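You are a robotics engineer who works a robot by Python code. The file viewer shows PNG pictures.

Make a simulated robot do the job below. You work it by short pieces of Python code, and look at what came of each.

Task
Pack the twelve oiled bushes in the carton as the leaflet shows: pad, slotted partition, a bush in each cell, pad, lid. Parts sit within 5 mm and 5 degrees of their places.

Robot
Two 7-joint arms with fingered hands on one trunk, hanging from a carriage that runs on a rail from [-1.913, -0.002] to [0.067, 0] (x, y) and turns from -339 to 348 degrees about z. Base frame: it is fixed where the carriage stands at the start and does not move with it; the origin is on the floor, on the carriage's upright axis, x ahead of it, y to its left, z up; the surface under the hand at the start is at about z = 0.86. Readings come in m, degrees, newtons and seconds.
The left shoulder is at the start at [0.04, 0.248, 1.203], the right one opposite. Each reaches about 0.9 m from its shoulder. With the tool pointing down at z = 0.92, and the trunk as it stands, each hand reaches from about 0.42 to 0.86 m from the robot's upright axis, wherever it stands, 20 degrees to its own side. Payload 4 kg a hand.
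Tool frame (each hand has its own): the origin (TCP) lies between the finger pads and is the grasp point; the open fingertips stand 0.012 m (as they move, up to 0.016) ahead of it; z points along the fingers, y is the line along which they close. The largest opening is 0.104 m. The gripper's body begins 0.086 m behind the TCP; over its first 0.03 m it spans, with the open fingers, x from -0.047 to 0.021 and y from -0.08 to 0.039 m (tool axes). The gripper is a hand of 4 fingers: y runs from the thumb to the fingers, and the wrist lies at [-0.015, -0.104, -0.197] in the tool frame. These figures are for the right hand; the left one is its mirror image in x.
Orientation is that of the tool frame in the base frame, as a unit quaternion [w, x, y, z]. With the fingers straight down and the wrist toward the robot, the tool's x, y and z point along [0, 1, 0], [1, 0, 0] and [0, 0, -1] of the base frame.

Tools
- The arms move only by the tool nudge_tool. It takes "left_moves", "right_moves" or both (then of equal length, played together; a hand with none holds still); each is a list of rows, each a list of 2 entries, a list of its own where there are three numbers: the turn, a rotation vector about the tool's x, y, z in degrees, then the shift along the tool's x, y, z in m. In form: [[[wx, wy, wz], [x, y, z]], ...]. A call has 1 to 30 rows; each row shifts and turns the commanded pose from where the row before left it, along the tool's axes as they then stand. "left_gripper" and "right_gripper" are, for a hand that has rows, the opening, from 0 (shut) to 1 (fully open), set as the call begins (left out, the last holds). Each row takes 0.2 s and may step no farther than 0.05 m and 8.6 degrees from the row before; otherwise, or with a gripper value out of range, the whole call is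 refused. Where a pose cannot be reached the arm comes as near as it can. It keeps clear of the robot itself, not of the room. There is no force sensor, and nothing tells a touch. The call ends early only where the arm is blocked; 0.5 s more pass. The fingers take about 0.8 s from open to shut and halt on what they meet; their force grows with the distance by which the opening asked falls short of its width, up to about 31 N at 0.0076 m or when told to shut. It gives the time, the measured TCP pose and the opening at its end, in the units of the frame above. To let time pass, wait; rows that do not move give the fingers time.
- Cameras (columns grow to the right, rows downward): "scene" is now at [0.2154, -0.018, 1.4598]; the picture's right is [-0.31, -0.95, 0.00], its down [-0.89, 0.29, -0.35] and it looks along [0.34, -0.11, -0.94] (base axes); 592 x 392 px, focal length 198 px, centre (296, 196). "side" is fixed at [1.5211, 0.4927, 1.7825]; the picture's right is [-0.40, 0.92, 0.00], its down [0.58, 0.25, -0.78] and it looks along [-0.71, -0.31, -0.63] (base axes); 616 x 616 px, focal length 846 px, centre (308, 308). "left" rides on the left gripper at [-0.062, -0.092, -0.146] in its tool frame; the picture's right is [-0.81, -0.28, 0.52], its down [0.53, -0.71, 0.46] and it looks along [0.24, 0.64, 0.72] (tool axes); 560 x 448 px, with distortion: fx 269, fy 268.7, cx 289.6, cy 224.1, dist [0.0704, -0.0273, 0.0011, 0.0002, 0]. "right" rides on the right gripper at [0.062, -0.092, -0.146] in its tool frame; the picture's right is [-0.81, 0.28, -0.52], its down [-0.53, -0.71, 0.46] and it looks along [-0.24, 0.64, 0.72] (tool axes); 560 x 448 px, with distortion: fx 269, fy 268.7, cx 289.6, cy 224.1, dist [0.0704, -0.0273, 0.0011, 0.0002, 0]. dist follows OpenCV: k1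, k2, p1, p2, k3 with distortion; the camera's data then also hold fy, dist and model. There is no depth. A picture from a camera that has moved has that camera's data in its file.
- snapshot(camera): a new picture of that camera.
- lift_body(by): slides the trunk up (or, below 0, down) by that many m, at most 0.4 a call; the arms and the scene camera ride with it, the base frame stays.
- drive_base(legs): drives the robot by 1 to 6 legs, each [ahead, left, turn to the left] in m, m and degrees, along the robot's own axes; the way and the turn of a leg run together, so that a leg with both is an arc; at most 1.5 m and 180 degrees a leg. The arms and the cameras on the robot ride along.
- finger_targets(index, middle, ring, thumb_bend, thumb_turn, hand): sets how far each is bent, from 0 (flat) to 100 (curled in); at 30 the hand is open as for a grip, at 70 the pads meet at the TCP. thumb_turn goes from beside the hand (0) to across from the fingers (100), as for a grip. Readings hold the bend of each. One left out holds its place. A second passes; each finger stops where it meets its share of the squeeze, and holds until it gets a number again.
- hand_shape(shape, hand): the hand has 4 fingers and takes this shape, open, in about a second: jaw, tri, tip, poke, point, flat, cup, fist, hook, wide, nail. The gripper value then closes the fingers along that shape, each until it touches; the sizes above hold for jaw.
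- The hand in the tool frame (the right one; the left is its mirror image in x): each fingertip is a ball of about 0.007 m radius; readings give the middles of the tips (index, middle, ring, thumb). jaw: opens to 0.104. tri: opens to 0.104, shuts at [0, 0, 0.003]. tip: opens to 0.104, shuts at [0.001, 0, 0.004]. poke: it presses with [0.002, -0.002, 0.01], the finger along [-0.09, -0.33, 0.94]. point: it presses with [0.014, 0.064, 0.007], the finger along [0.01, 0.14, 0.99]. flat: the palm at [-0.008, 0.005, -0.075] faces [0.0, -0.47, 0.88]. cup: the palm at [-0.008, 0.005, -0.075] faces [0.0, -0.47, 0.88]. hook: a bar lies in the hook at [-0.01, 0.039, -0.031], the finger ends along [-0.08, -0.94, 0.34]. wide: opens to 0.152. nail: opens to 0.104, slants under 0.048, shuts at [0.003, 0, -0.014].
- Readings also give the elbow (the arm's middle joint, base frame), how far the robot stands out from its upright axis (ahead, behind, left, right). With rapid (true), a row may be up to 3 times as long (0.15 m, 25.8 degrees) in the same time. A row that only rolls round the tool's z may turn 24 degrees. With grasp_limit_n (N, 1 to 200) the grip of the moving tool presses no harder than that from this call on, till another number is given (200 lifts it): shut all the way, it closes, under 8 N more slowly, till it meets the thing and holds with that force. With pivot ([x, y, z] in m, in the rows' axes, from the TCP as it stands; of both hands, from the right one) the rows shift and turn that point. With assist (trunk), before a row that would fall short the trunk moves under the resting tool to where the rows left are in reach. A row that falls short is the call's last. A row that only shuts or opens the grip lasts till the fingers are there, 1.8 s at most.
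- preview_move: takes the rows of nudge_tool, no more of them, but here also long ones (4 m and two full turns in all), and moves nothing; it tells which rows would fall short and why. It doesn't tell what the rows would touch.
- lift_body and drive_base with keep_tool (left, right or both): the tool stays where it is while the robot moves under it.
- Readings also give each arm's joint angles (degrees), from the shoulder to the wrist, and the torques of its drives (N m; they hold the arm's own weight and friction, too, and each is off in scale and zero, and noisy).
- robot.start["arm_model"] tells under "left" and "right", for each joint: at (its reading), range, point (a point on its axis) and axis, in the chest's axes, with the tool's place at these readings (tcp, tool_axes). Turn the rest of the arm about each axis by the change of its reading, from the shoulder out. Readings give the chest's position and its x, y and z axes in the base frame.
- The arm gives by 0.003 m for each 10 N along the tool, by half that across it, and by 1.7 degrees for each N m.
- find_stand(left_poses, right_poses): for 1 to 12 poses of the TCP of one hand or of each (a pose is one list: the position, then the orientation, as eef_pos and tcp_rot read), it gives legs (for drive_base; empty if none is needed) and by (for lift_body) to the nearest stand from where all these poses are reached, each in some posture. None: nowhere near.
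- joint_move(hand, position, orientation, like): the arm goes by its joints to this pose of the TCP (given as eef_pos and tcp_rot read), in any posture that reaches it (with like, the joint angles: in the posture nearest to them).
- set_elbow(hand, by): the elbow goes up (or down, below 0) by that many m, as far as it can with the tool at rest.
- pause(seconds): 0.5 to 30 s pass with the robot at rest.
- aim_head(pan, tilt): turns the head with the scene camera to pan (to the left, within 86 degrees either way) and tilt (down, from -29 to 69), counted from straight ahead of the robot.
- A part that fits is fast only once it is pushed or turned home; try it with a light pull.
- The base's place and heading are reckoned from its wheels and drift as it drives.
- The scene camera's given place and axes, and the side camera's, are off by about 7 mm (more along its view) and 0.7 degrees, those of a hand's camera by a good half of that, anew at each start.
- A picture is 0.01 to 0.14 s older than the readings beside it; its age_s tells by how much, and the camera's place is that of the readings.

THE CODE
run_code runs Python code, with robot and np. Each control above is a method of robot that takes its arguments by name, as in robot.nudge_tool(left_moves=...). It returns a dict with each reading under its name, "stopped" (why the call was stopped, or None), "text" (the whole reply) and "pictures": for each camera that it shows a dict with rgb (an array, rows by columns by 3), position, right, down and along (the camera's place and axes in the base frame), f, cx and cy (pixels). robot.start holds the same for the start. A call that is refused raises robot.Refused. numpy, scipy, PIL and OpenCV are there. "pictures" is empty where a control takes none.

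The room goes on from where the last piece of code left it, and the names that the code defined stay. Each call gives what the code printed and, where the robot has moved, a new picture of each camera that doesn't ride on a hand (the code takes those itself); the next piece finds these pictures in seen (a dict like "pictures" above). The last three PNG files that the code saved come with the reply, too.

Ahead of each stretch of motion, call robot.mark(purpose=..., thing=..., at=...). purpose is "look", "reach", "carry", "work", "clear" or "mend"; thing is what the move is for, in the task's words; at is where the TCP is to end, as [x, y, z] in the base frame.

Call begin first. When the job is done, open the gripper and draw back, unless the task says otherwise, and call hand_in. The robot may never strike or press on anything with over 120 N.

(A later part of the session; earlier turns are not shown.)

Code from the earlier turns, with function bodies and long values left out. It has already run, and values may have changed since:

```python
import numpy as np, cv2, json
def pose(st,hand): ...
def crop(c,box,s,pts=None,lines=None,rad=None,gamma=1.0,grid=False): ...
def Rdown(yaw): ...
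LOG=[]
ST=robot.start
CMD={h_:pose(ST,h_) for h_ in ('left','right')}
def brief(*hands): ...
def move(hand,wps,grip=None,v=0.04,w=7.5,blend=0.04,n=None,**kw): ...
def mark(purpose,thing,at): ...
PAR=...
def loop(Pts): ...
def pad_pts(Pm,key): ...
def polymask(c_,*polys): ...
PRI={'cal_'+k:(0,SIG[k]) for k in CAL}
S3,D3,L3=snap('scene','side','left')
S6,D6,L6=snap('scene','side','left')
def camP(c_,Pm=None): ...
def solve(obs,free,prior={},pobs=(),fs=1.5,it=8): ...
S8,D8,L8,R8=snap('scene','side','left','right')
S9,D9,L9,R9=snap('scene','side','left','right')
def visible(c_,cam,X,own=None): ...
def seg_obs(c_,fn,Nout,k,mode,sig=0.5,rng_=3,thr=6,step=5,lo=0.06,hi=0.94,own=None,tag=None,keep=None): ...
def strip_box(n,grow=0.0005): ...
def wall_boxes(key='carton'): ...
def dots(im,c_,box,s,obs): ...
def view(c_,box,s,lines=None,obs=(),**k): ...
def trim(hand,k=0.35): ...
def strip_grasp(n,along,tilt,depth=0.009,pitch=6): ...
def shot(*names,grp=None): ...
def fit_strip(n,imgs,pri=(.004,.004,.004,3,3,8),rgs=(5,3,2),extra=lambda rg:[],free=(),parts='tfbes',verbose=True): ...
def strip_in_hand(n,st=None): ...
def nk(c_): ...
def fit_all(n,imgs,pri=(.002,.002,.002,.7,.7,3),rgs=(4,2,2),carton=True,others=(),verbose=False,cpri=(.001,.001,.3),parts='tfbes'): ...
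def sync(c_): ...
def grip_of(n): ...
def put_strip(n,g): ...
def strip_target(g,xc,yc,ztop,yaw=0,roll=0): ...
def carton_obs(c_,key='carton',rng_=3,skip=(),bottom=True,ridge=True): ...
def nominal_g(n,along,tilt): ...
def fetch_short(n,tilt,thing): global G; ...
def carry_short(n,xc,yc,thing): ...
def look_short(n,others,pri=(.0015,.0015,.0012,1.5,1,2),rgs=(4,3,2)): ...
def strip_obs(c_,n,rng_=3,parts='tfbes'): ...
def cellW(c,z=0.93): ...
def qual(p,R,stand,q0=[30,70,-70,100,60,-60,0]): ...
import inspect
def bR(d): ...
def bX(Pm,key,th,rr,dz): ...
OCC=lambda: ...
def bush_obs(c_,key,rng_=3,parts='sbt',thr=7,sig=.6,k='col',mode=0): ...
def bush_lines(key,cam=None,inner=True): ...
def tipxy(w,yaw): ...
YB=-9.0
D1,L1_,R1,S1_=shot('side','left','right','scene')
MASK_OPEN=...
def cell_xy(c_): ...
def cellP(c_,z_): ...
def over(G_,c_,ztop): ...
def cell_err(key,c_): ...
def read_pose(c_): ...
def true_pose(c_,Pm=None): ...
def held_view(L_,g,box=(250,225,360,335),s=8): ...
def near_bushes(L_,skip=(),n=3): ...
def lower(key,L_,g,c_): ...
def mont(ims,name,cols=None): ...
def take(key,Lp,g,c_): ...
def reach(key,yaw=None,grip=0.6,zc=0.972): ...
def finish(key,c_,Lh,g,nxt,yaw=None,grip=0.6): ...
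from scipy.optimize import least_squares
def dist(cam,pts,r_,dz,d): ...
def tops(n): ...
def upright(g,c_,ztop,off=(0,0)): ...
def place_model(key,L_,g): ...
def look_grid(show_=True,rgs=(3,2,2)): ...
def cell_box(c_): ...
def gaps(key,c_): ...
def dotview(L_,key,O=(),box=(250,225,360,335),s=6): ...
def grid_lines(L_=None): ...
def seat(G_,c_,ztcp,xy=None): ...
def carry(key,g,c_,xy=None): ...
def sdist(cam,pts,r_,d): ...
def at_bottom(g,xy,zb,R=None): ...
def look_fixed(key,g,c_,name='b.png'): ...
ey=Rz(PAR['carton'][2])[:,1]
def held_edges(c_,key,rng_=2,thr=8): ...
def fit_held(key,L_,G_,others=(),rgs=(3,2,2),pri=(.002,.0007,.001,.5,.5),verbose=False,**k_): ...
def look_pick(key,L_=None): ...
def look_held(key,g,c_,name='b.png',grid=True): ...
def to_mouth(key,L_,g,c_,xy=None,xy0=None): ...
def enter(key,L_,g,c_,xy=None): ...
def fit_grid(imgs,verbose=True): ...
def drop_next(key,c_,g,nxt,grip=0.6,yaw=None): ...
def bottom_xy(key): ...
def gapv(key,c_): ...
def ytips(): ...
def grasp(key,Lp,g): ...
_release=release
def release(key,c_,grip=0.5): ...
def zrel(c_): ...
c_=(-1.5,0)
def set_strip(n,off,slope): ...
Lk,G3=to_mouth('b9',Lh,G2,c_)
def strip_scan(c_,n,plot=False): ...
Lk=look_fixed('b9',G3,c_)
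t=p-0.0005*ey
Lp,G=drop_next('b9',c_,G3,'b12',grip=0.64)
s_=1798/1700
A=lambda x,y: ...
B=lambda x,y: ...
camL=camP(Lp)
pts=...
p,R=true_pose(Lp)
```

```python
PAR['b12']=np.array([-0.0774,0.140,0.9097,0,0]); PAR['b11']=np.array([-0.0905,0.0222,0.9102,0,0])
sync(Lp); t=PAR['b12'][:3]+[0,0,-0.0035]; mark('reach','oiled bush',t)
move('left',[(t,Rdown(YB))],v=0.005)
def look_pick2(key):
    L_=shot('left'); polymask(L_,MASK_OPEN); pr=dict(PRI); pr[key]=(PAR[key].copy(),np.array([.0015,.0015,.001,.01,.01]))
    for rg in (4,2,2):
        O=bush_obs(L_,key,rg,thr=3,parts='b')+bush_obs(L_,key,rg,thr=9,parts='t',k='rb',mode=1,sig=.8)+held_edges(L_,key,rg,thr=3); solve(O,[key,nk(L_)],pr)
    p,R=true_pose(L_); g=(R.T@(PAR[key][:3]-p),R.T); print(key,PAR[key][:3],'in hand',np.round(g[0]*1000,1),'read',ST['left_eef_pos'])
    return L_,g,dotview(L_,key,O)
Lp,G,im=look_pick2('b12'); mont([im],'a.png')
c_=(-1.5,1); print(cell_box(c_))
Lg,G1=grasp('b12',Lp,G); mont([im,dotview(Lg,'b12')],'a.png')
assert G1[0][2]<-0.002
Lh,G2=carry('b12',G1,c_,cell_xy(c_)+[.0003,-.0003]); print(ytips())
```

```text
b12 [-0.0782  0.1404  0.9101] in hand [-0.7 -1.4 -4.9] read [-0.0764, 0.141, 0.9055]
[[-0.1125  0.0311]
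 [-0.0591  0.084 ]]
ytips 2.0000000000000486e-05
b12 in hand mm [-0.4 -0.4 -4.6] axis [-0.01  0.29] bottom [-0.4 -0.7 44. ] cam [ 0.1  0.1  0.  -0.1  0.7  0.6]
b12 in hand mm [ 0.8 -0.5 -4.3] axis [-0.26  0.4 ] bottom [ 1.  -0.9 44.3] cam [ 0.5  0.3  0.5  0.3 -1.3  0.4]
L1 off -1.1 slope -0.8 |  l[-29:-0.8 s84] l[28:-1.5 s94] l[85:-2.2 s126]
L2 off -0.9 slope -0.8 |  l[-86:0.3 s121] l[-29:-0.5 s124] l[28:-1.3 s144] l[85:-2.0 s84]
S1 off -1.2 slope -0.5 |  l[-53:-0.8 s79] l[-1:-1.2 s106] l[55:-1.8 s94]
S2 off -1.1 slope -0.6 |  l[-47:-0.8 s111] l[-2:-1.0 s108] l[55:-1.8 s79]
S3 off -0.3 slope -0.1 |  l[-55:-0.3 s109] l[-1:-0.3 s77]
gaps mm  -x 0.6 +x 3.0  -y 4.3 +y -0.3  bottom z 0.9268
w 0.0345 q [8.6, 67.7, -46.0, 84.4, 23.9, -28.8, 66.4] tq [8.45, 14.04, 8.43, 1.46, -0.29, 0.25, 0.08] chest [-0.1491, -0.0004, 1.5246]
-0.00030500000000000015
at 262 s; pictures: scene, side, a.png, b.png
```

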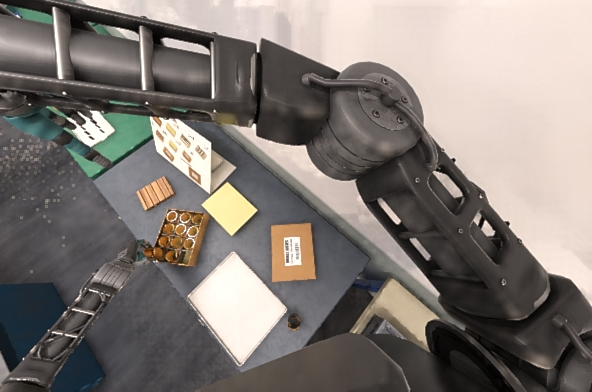

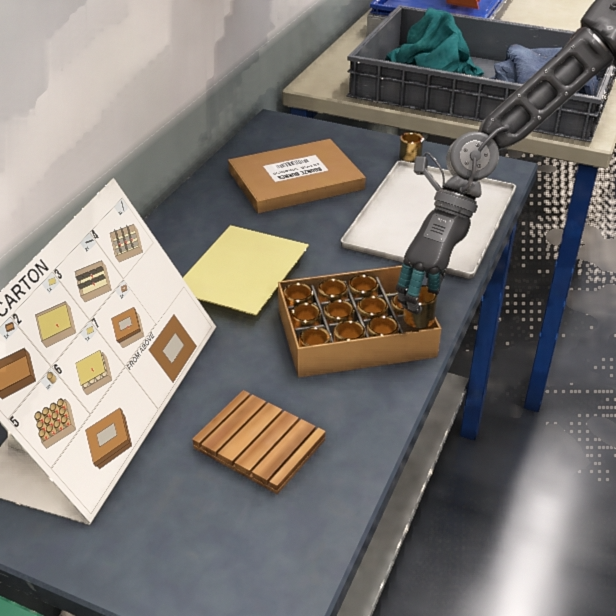

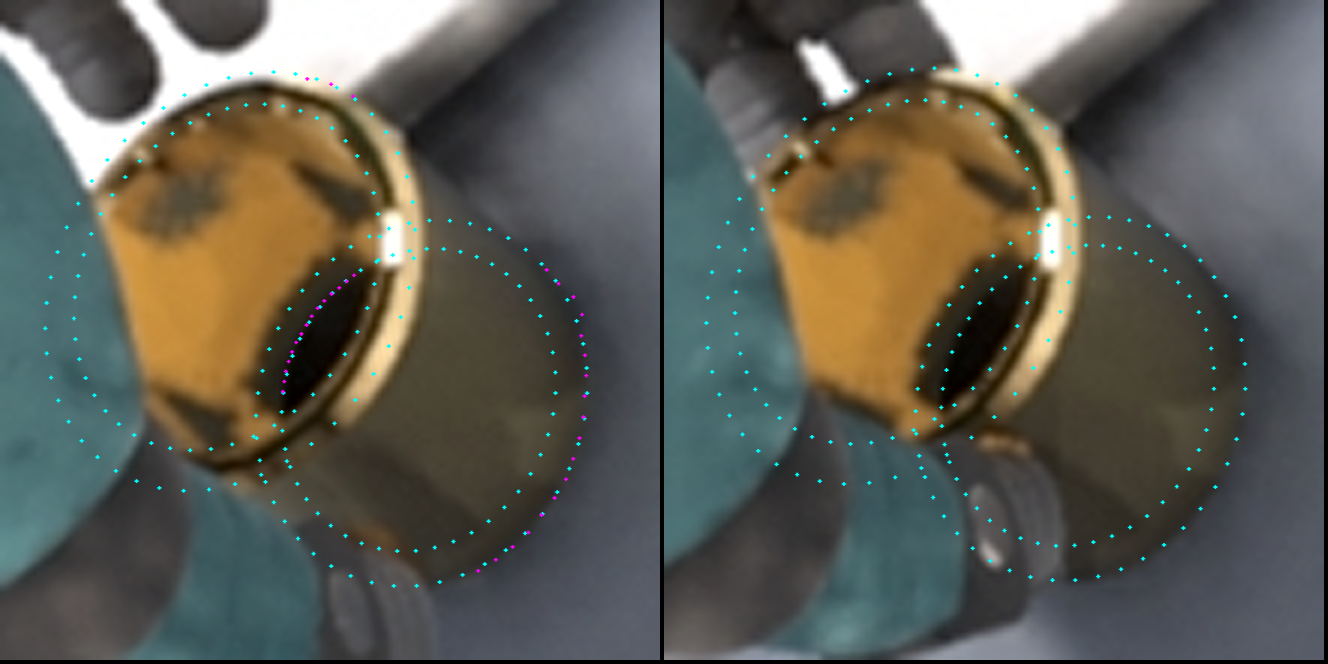

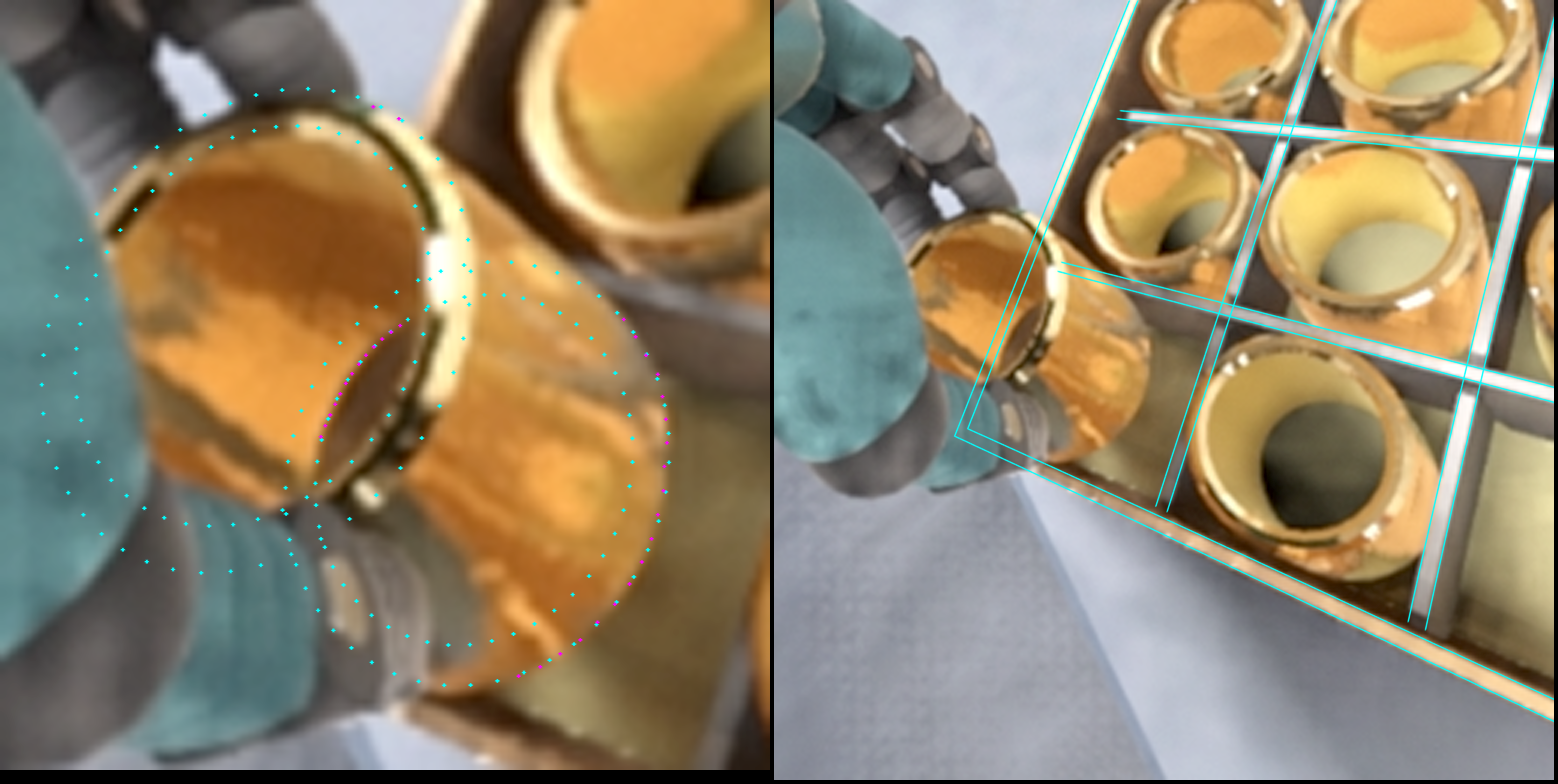

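```python
Lk,G3=to_mouth('b12',Lh,G2,c_,xy=cell_xy(c_)+[.0001,.0003],xy0=cell_xy(c_)+[.0003,-.0003]); print(ytips())
assert gapv('b12',c_).min()>0.9
enter('b12',Lk,G3,c_,xy=(bottom_xy('b12')+cell_xy(c_))/2)
look_pick=look_pick2
Lp,G=drop_next('b12',c_,G3,'b11',grip=0.64)
```

```text
b12 in hand mm [ 0.  -0.5 -4.3] axis [-0.11  0.58] bottom [ 0.1 -0.9 44.3] cam [-0.2  1.   0.8  1.1 -1.1  1.1]
L1 off -1.4 slope -0.8 |  l[-29:-1.0 s83] l[28:-1.8 s87] l[85:-2.5 s131]
L2 off -1.1 slope -0.8 |  l[-86:0.0 s131] l[-29:-0.8 s121] l[28:-1.5 s141] l[85:-2.2 s106]
S1 off -1.0 slope -0.3 |  l[-53:-0.8 s73] l[-1:-1.0 s113] l[55:-1.2 s95]
S2 off -0.8 slope -0.4 |  l[-47:-0.5 s133] l[-2:-0.8 s113] l[55:-1.3 s85]
S3 off -0.0 slope -0.0 |  l[-55:0.0 s112] l[-1:0.0 s87]
gaps mm  -x 2.1 +x 1.9  -y 1.7 +y 2.5  bottom z 0.9146
w 0.0345 q [8.5, 65.7, -46.0, 82.4, 22.5, -28.1, 66.4] tq [8.37, 13.87, 8.03, 1.52, -0.32, 0.35, 0.09] chest [-0.1491, -0.0003, 1.5246]
-0.00033000000000000087
gaps mm  -x 2.2 +x 1.3  -y 1.6 +y 2.9  bottom z 0.8911
w 0.0345 tq [8.49, 13.43, 7.89, 1.59, -0.28, 0.37, 0.09] tcp [0.509  0.2323 0.9361]
q [-31.0, 22.4, -70.4, 99.3, -61.1, -79.2, 109.5] el [-0.0809, 0.3579, 1.2519] chest [-0.1502, -0.0, 1.5241]
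b11 [-0.0901  0.0232  0.9112] in hand [ 0.9 -3.2 -4.1] read [-0.0875, 0.0228, 0.9062]
L1 off -0.7 slope -0.6 |  s[-84:0.5 s13] s[-27:-0.5 s19] s[30:-0.8 s21] s[86:-1.5 s42] r[-86:-1.3 s9] r[28:-1.5 s6] r[85:-2.0 s15]
L2 off -0.4 slope -0.7 |  s[-83:1.0 s30] s[-27:0.5 s32] s[29:-0.5 s26] s[86:-1.3 s21] r[-86:0.3 s22] r[-29:-0.5 s23] r[28:-1.3 s21]
S1 off -0.7 slope -0.3 |  s[-57:0.0 s16] s[-1:-0.8 s50] s[51:-1.0 s28] r[-57:-0.5 s11] r[-1:-1.0 s30] r[55:4.5 s22]
S2 off -0.4 slope -0.6 |  s[-57:0.3 s56] s[-1:-0.5 s51] s[51:-1.0 s28] r[-57:0.3 s19] r[-1:-0.5 s12] r[55:-1.0 s15]
S3 off -0.1 slope -0.5 |  s[-57:0.5 s54] s[-1:0.0 s50] s[51:-0.3 s40] r[-57:-0.8 s11] r[-1:-0.3 s9] r[55:-1.0 s23]
at 271 s; pictures: scene, side, b.png, a.png, c.png
```

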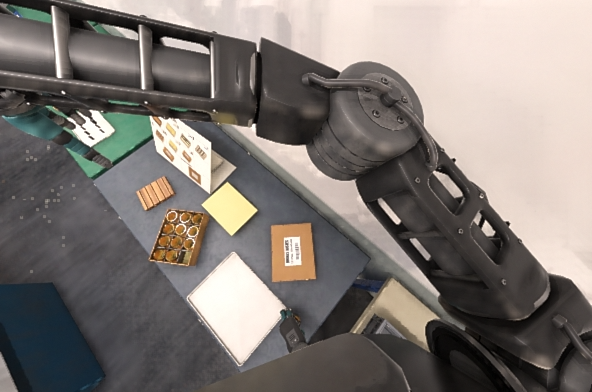

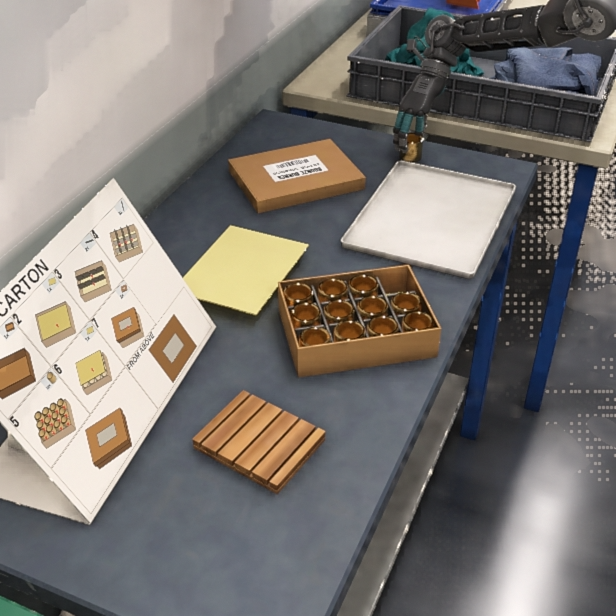

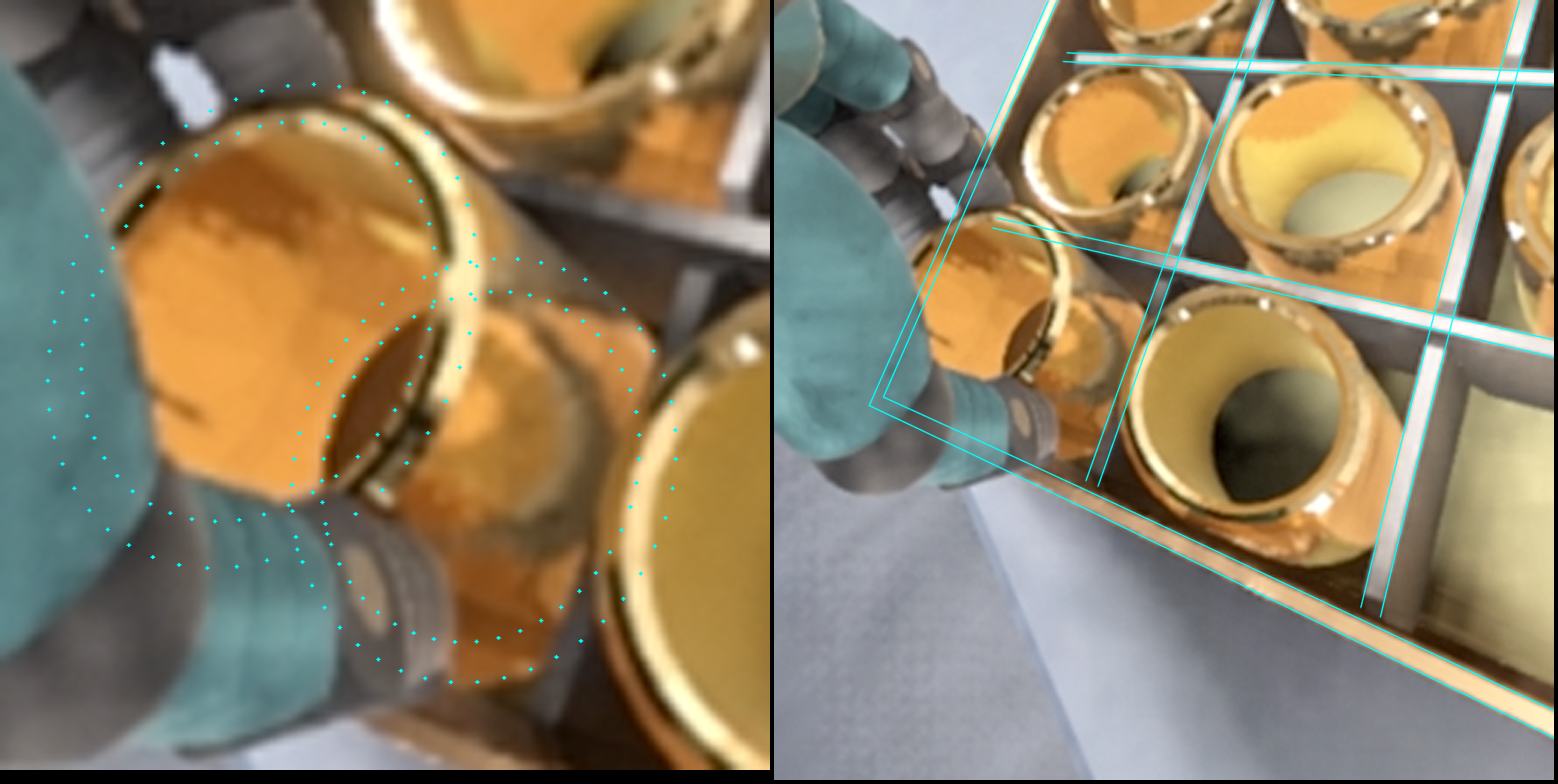

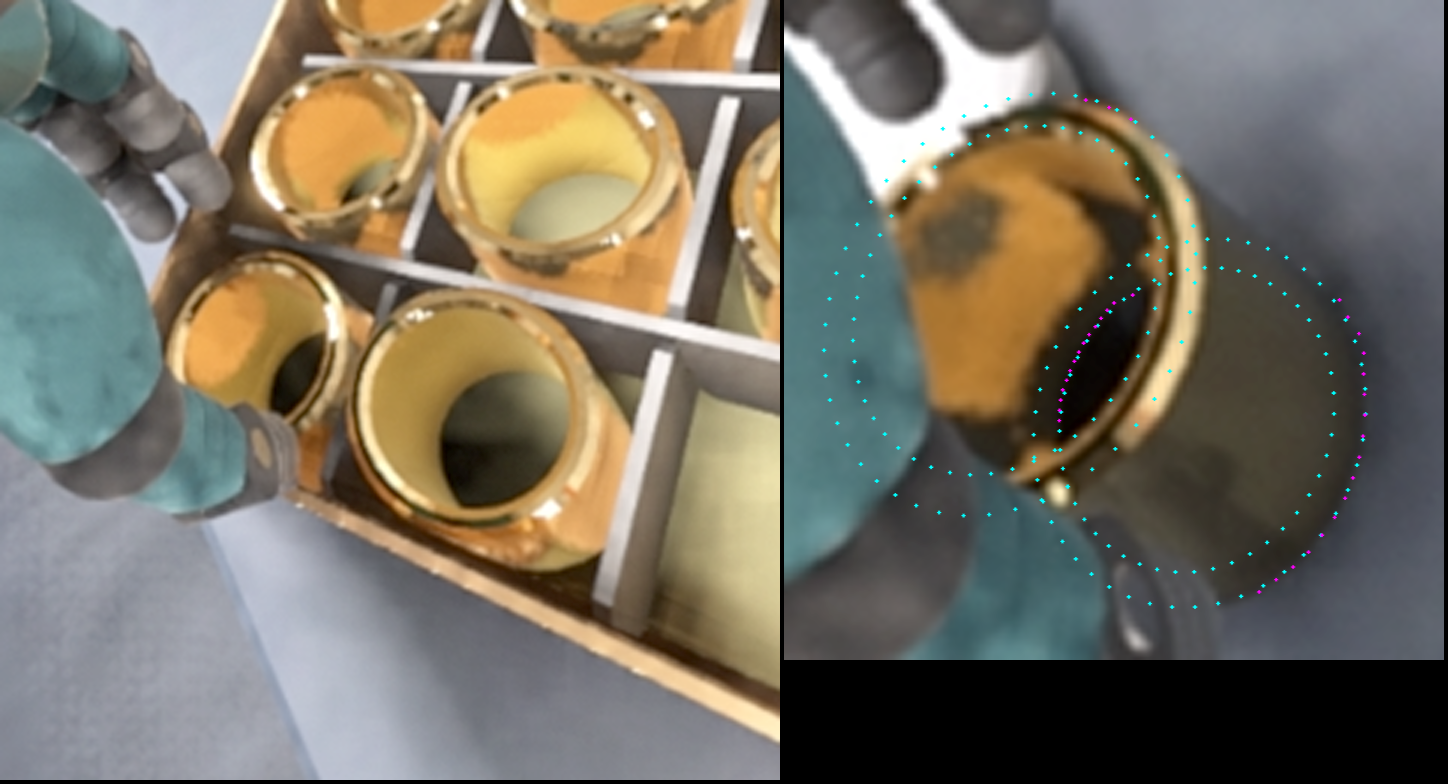

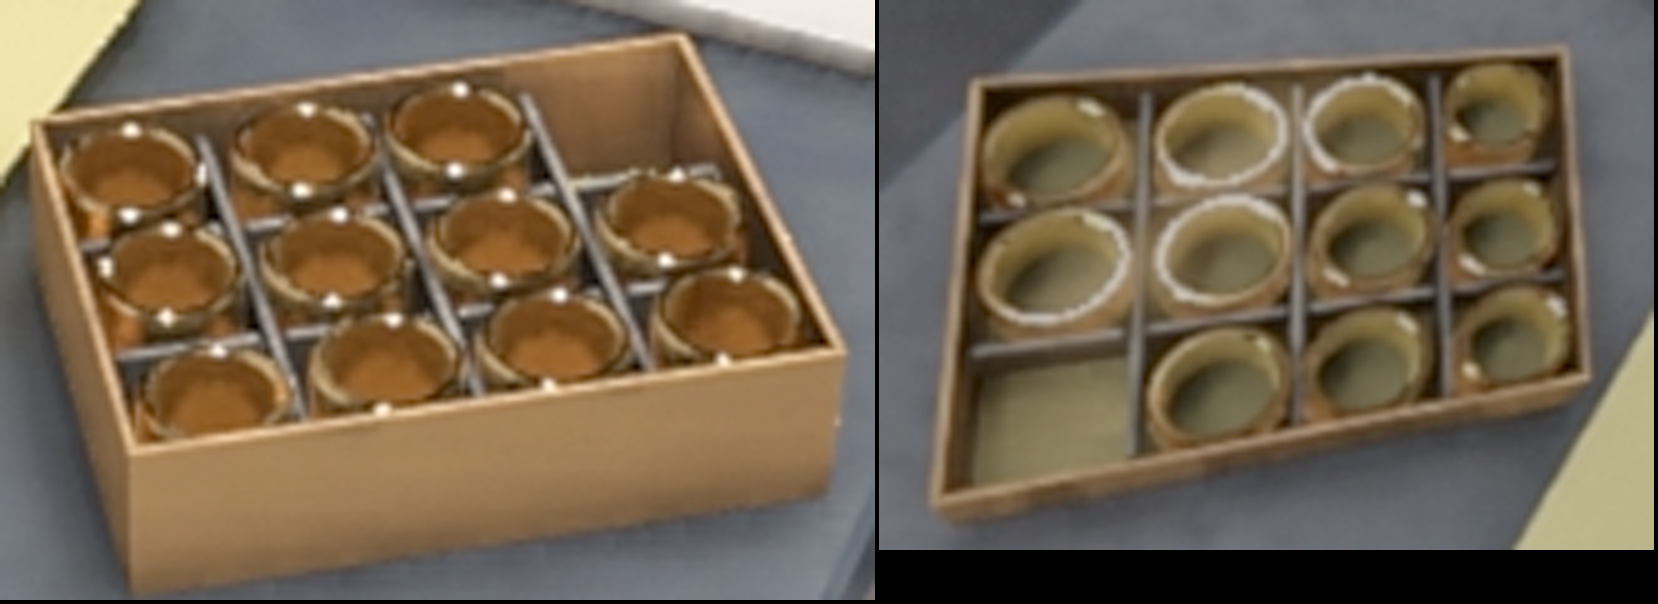

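```python
c_=(-1.5,-1); print(cell_box(c_))
Lg,G1=grasp('b11',Lp,G)
Lh,G2=carry('b11',G1,c_,cell_xy(c_)+[.0008,-.0005]); print(ytips())
```

```text
[[-0.1125 -0.084 ]
 [-0.0581 -0.0293]]
ytips -0.0037299999999999994
b11 in hand mm [ 1.3 -4.4 -3. ] axis [-0.32  0.45] bottom [ 1.5 -4.8 45.6] cam [-0.   0.1 -0.2 -0.5  0.7  0.4]
b11 in hand mm [ 1.8 -4.4 -2.3] axis [-0.38  0.73] bottom [ 2.1 -5.  46.3] cam [ 0.1  0.7  0.8  0.2 -1.   0.9]
L1 off -1.5 slope -0.8 |  l[29:-2.0 s44] l[82:-2.7 s65]
L2 off -1.5 slope -1.0 |  l[-27:-1.0 s55] l[28:-2.0 s73] l[85:-3.0 s44]
S1 off -1.0 slope -0.3 |  l[-56:-0.8 s70] l[-5:-1.0 s47]
S2 off -1.1 slope -0.4 |  l[-56:-0.8 s78] l[-2:-1.0 s61] l[55:-1.5 s54]
S3 off -0.1 slope -0.5 | 
gaps mm  -x 0.7 +x 3.6  -y 1.5 +y 2.6  bottom z 0.9264
w 0.0329 q [-5.1, 64.4, -37.4, 102.7, 6.1, -43.9, 80.4] tq [6.19, 11.49, 7.53, 3.8, -0.57, 0.0, 0.08] chest [-0.1504, -0.0, 1.5244]
-0.004230000000000001
at 277 s; pictures: scene, side, b.png
```

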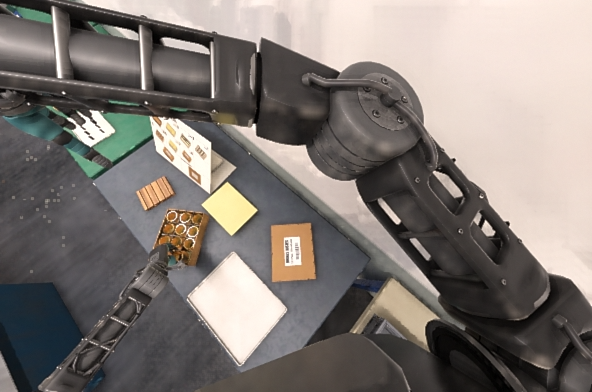

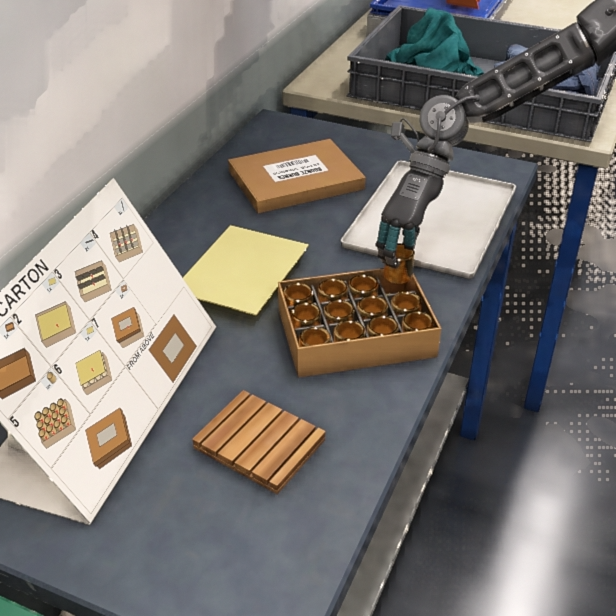

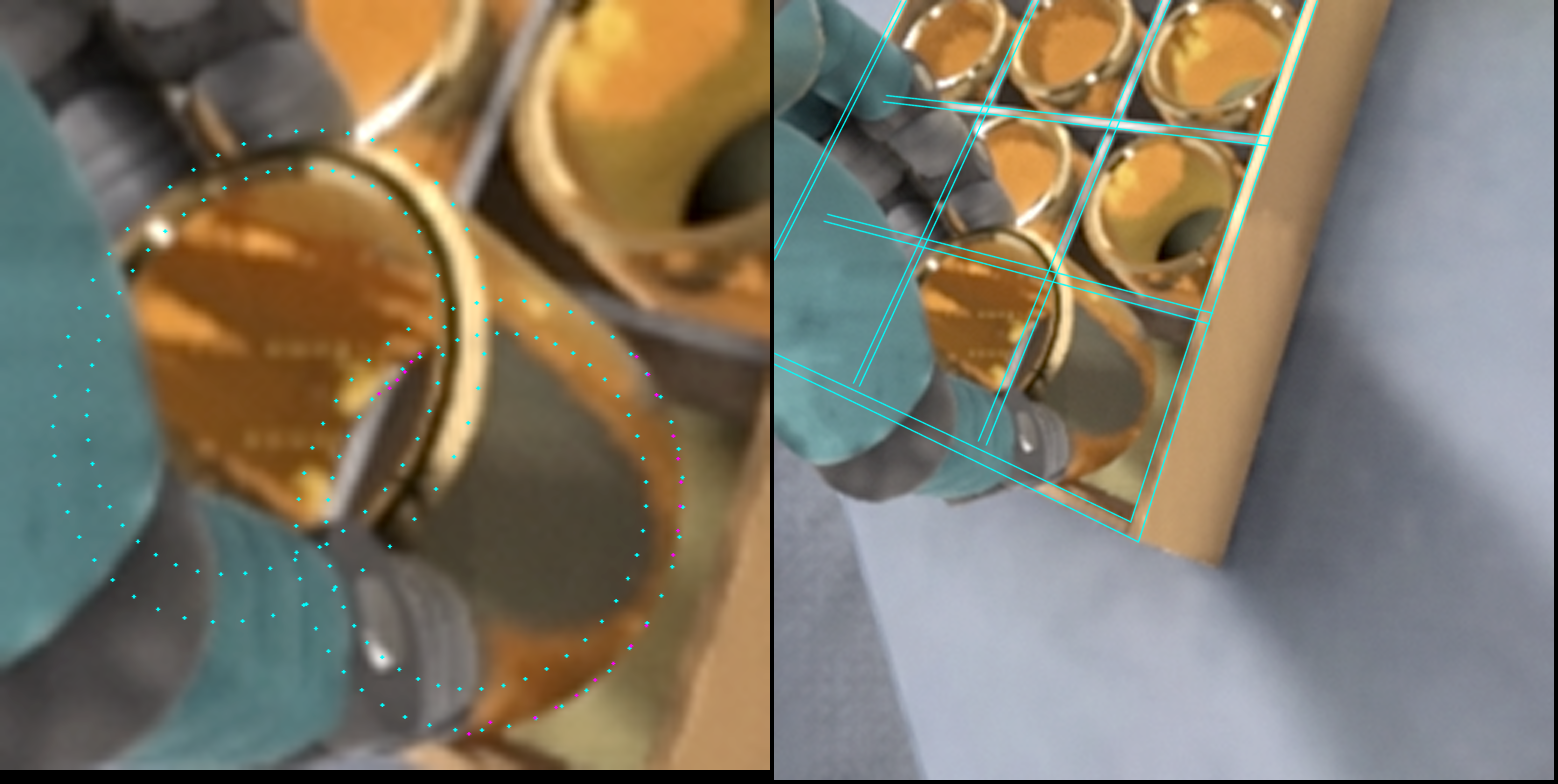

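```python
Lk,G3=to_mouth('b11',Lh,G2,c_,xy=cell_xy(c_),xy0=cell_xy(c_)+[.0004,.0002]); print(ytips())
assert gapv('b11',c_).min()>0.9
enter('b11',Lk,G3,c_,xy=(bottom_xy('b11')+cell_xy(c_))/2)
def release(key,c_,grip=0.5): _release(key,c_,min(0.61,0.51+2*abs(ytips())/0.104))
La,_=drop_next('b11',c_,G3,None); brief('left','right')
```

```text
b11 in hand mm [ 1.7 -4.3 -2.4] axis [-0.35  0.69] bottom [ 2.  -4.9 46.1] cam [ 0.9  0.4  0.3 -0.1 -0.6  0.3]
L1 off -1.4 slope -0.8 |  l[82:-2.5 s65]
L2 off -1.4 slope -0.8 |  l[-26:-1.0 s47] l[28:-1.8 s82]
S1 off -1.0 slope -0.3 |  l[-56:-0.8 s65] l[-7:-1.0 s47]
S2 off -1.0 slope -0.5 |  l[-57:-0.5 s79] l[-2:-1.0 s67] l[55:-1.5 s55]
S3 off -0.1 slope -0.5 | 
gaps mm  -x 1.6 +x 2.8  -y 1.1 +y 2.8  bottom z 0.9152
w 0.0329 q [-4.1, 62.7, -38.1, 100.2, 6.7, -42.8, 78.9] tq [6.42, 11.28, 7.46, 3.65, -0.54, 0.02, 0.09] chest [-0.1504, -0.0, 1.5244]
-0.004230000000000001
gaps mm  -x 1.5 +x 2.8  -y 2.9 +y 0.8  bottom z 0.8886
w 0.0325 tq [6.23, 10.65, 7.15, 3.66, -0.5, 0.2, 0.09] tcp [0.4213 0.1648 0.9354]
t 281.5 base [-0.1505, -0.0022, -29.0] chest [-0.1502, -0.0, 1.5244] out [0.592, 0.094, 0.595, 0.318]
left [0.4212 0.1654 0.9349] err mm [-0.1  0.6 -0.5] deg [ 0.07 -0.07 -0.  ] w 0.0626 q [-4.0, 58.8, -38.6, 95.3, 2.9, -40.0, 78.9] el [0.1482, 0.4258, 1.3365]
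   tips [[-0.0089, 0.0384, 0.0045], [0.0093, 0.0378, 0.0033], [0.0249, -0.0067, -0.0557], [0.0016, -0.0399, 0.0035]] [46.0, 46.0, 96.0, 46.0, 100.0]
right [ 0.4236 -0.0275  1.5181] err mm [-0.9  1.   1. ] deg [0. 0. 0.] w 0.1036 q [105.3, -15.8, -75.1, 59.5, -110.0, 81.6, -132.4] el [0.0774, -0.2773, 1.6143]
   tips [[0.0057, 0.0581, 0.003], [-0.0104, 0.0595, 0.0032], [-0.0281, 0.0599, 0.0001], [0.0003, -0.0593, 0.0011]] [30.0, 30.0, 30.0, 30.0, 97.0]
at 282 s; pictures: scene, side, b.png, a.png
```

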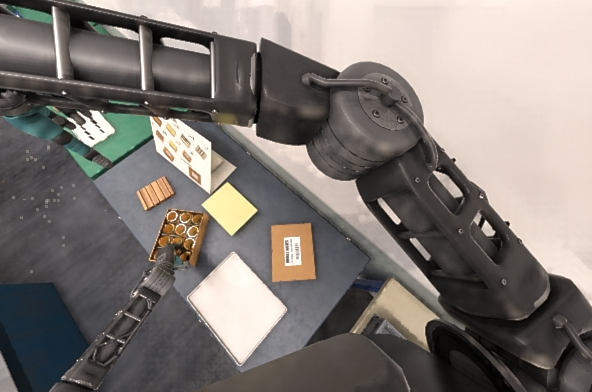

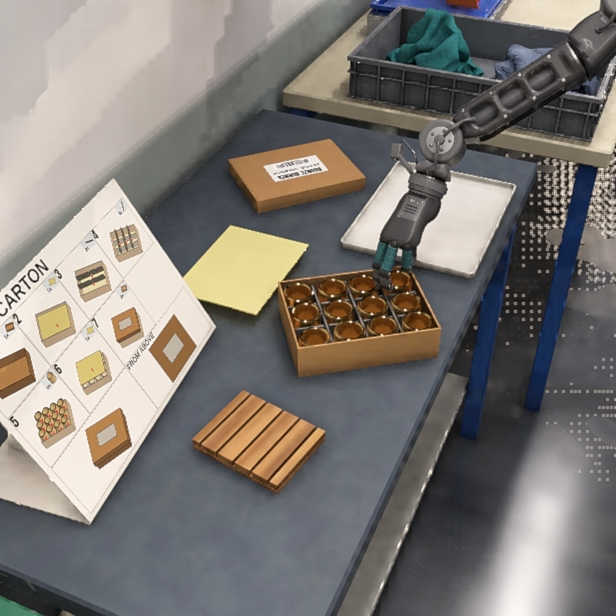

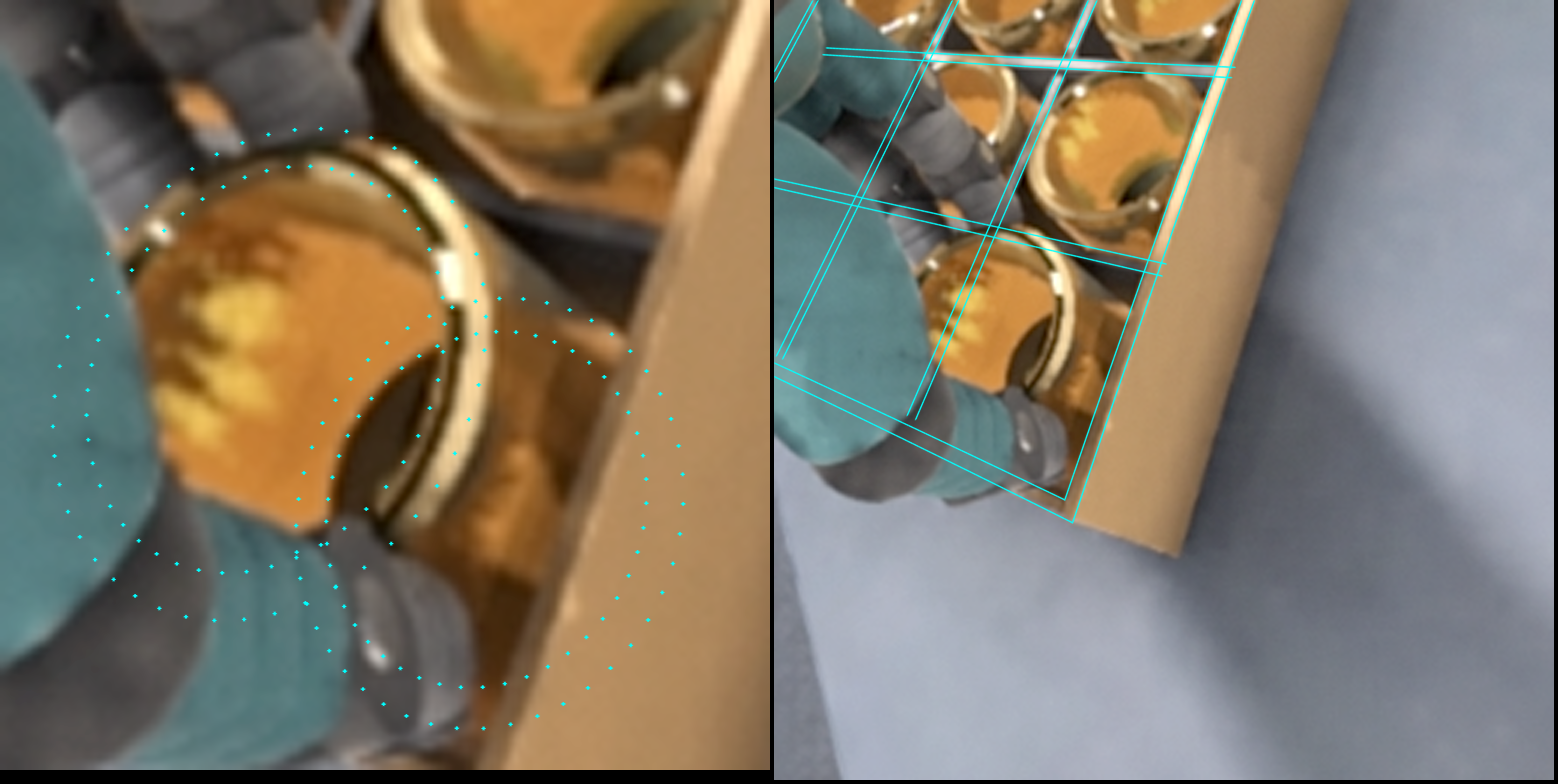

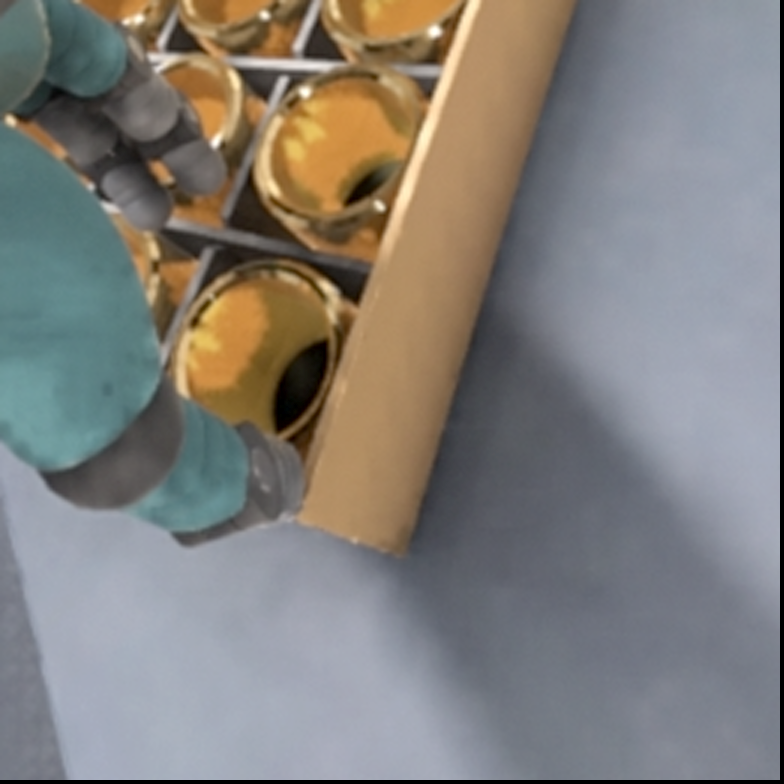

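```python
for l in LOG:
    if l['time']<34:
        p,R=pose(l,'left'); zz=R[:,2]
        print(l['time'],l['robot x, y, heading'],'ch',l['chest position'][2],'p',p,'head %.1f pitch %.1f roll %.1f'%(np.degrees(np.arctan2(zz[1],zz[0])),-np.degrees(np.arcsin(zz[2])),np.degrees(np.arcsin(R[2,0]))),'w',l['left_gripper_width'],'q',np.round(l['left_joint angles']).astype(int),'el',l['left_elbow'])
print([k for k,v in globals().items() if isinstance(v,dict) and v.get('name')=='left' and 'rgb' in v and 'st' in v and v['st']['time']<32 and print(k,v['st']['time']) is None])
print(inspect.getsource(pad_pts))
```

```text
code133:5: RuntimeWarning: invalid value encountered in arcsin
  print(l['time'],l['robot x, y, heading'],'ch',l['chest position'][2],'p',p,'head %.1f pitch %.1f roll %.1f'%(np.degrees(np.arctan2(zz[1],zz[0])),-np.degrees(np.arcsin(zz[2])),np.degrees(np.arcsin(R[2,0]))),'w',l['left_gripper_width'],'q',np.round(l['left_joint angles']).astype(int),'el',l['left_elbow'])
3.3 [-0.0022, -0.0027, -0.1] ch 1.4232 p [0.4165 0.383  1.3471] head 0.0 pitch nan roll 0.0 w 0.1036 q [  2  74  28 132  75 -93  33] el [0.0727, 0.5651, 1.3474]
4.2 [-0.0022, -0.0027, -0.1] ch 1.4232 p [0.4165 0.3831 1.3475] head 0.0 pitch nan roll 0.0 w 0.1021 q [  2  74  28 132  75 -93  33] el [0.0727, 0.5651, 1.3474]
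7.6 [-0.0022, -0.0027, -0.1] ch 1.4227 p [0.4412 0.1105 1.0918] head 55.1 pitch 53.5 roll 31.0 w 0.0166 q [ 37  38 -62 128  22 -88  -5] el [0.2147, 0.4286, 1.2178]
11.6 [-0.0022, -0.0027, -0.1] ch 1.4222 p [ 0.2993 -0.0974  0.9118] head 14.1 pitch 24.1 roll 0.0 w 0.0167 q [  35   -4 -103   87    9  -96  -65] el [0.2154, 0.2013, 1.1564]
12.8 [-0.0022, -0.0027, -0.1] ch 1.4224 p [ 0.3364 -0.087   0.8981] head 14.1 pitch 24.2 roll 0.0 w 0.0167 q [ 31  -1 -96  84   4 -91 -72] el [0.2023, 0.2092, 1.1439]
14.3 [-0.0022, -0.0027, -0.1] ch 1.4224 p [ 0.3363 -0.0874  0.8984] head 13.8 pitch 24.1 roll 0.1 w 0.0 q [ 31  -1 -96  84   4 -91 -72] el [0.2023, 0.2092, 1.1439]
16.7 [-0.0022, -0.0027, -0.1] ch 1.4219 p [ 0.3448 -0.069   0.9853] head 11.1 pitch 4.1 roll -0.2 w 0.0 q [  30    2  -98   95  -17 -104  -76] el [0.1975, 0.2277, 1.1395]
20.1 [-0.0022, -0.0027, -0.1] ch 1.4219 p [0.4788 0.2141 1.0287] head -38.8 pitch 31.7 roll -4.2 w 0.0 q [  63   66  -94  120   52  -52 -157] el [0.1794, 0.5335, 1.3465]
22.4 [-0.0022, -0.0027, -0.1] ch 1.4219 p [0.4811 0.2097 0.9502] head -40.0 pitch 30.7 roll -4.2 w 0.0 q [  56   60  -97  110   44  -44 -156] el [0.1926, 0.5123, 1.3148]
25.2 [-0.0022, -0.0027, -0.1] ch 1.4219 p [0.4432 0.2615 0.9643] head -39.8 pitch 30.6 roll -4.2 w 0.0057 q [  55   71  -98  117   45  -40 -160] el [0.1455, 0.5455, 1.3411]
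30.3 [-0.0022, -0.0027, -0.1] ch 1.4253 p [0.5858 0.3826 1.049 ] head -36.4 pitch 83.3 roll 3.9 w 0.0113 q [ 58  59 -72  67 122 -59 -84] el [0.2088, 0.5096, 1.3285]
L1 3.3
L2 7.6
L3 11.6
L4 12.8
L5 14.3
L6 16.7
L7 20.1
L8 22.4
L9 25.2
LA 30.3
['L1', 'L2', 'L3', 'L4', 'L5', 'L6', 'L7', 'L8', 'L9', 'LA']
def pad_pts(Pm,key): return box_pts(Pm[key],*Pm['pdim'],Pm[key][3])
at 282 s; pictures: none, as the robot has not moved
```

```python
mont([crop(camP(L3),(130,60,560,448),2,lines=loop(pad_pts(PAR,'pad2'))),crop(camP(L6),(130,60,560,448),2,lines=loop(pad_pts(PAR,'pad2')))],'a.png')
mont([crop(L8,(130,60,560,448),2),crop(L9,(130,60,560,448),2)],'b.png')
mont([crop(camP(L1_),(330,0,560,150),4,gamma=.6,lines=loop(pad_pts(PAR,'pad2'))),crop(camP(Lp),(280,0,560,200),3,gamma=.6,lines=loop(pad_pts(PAR,'pad2')))],'c.png')
```

```text
at 282 s; pictures: a.png, b.png, c.png
```

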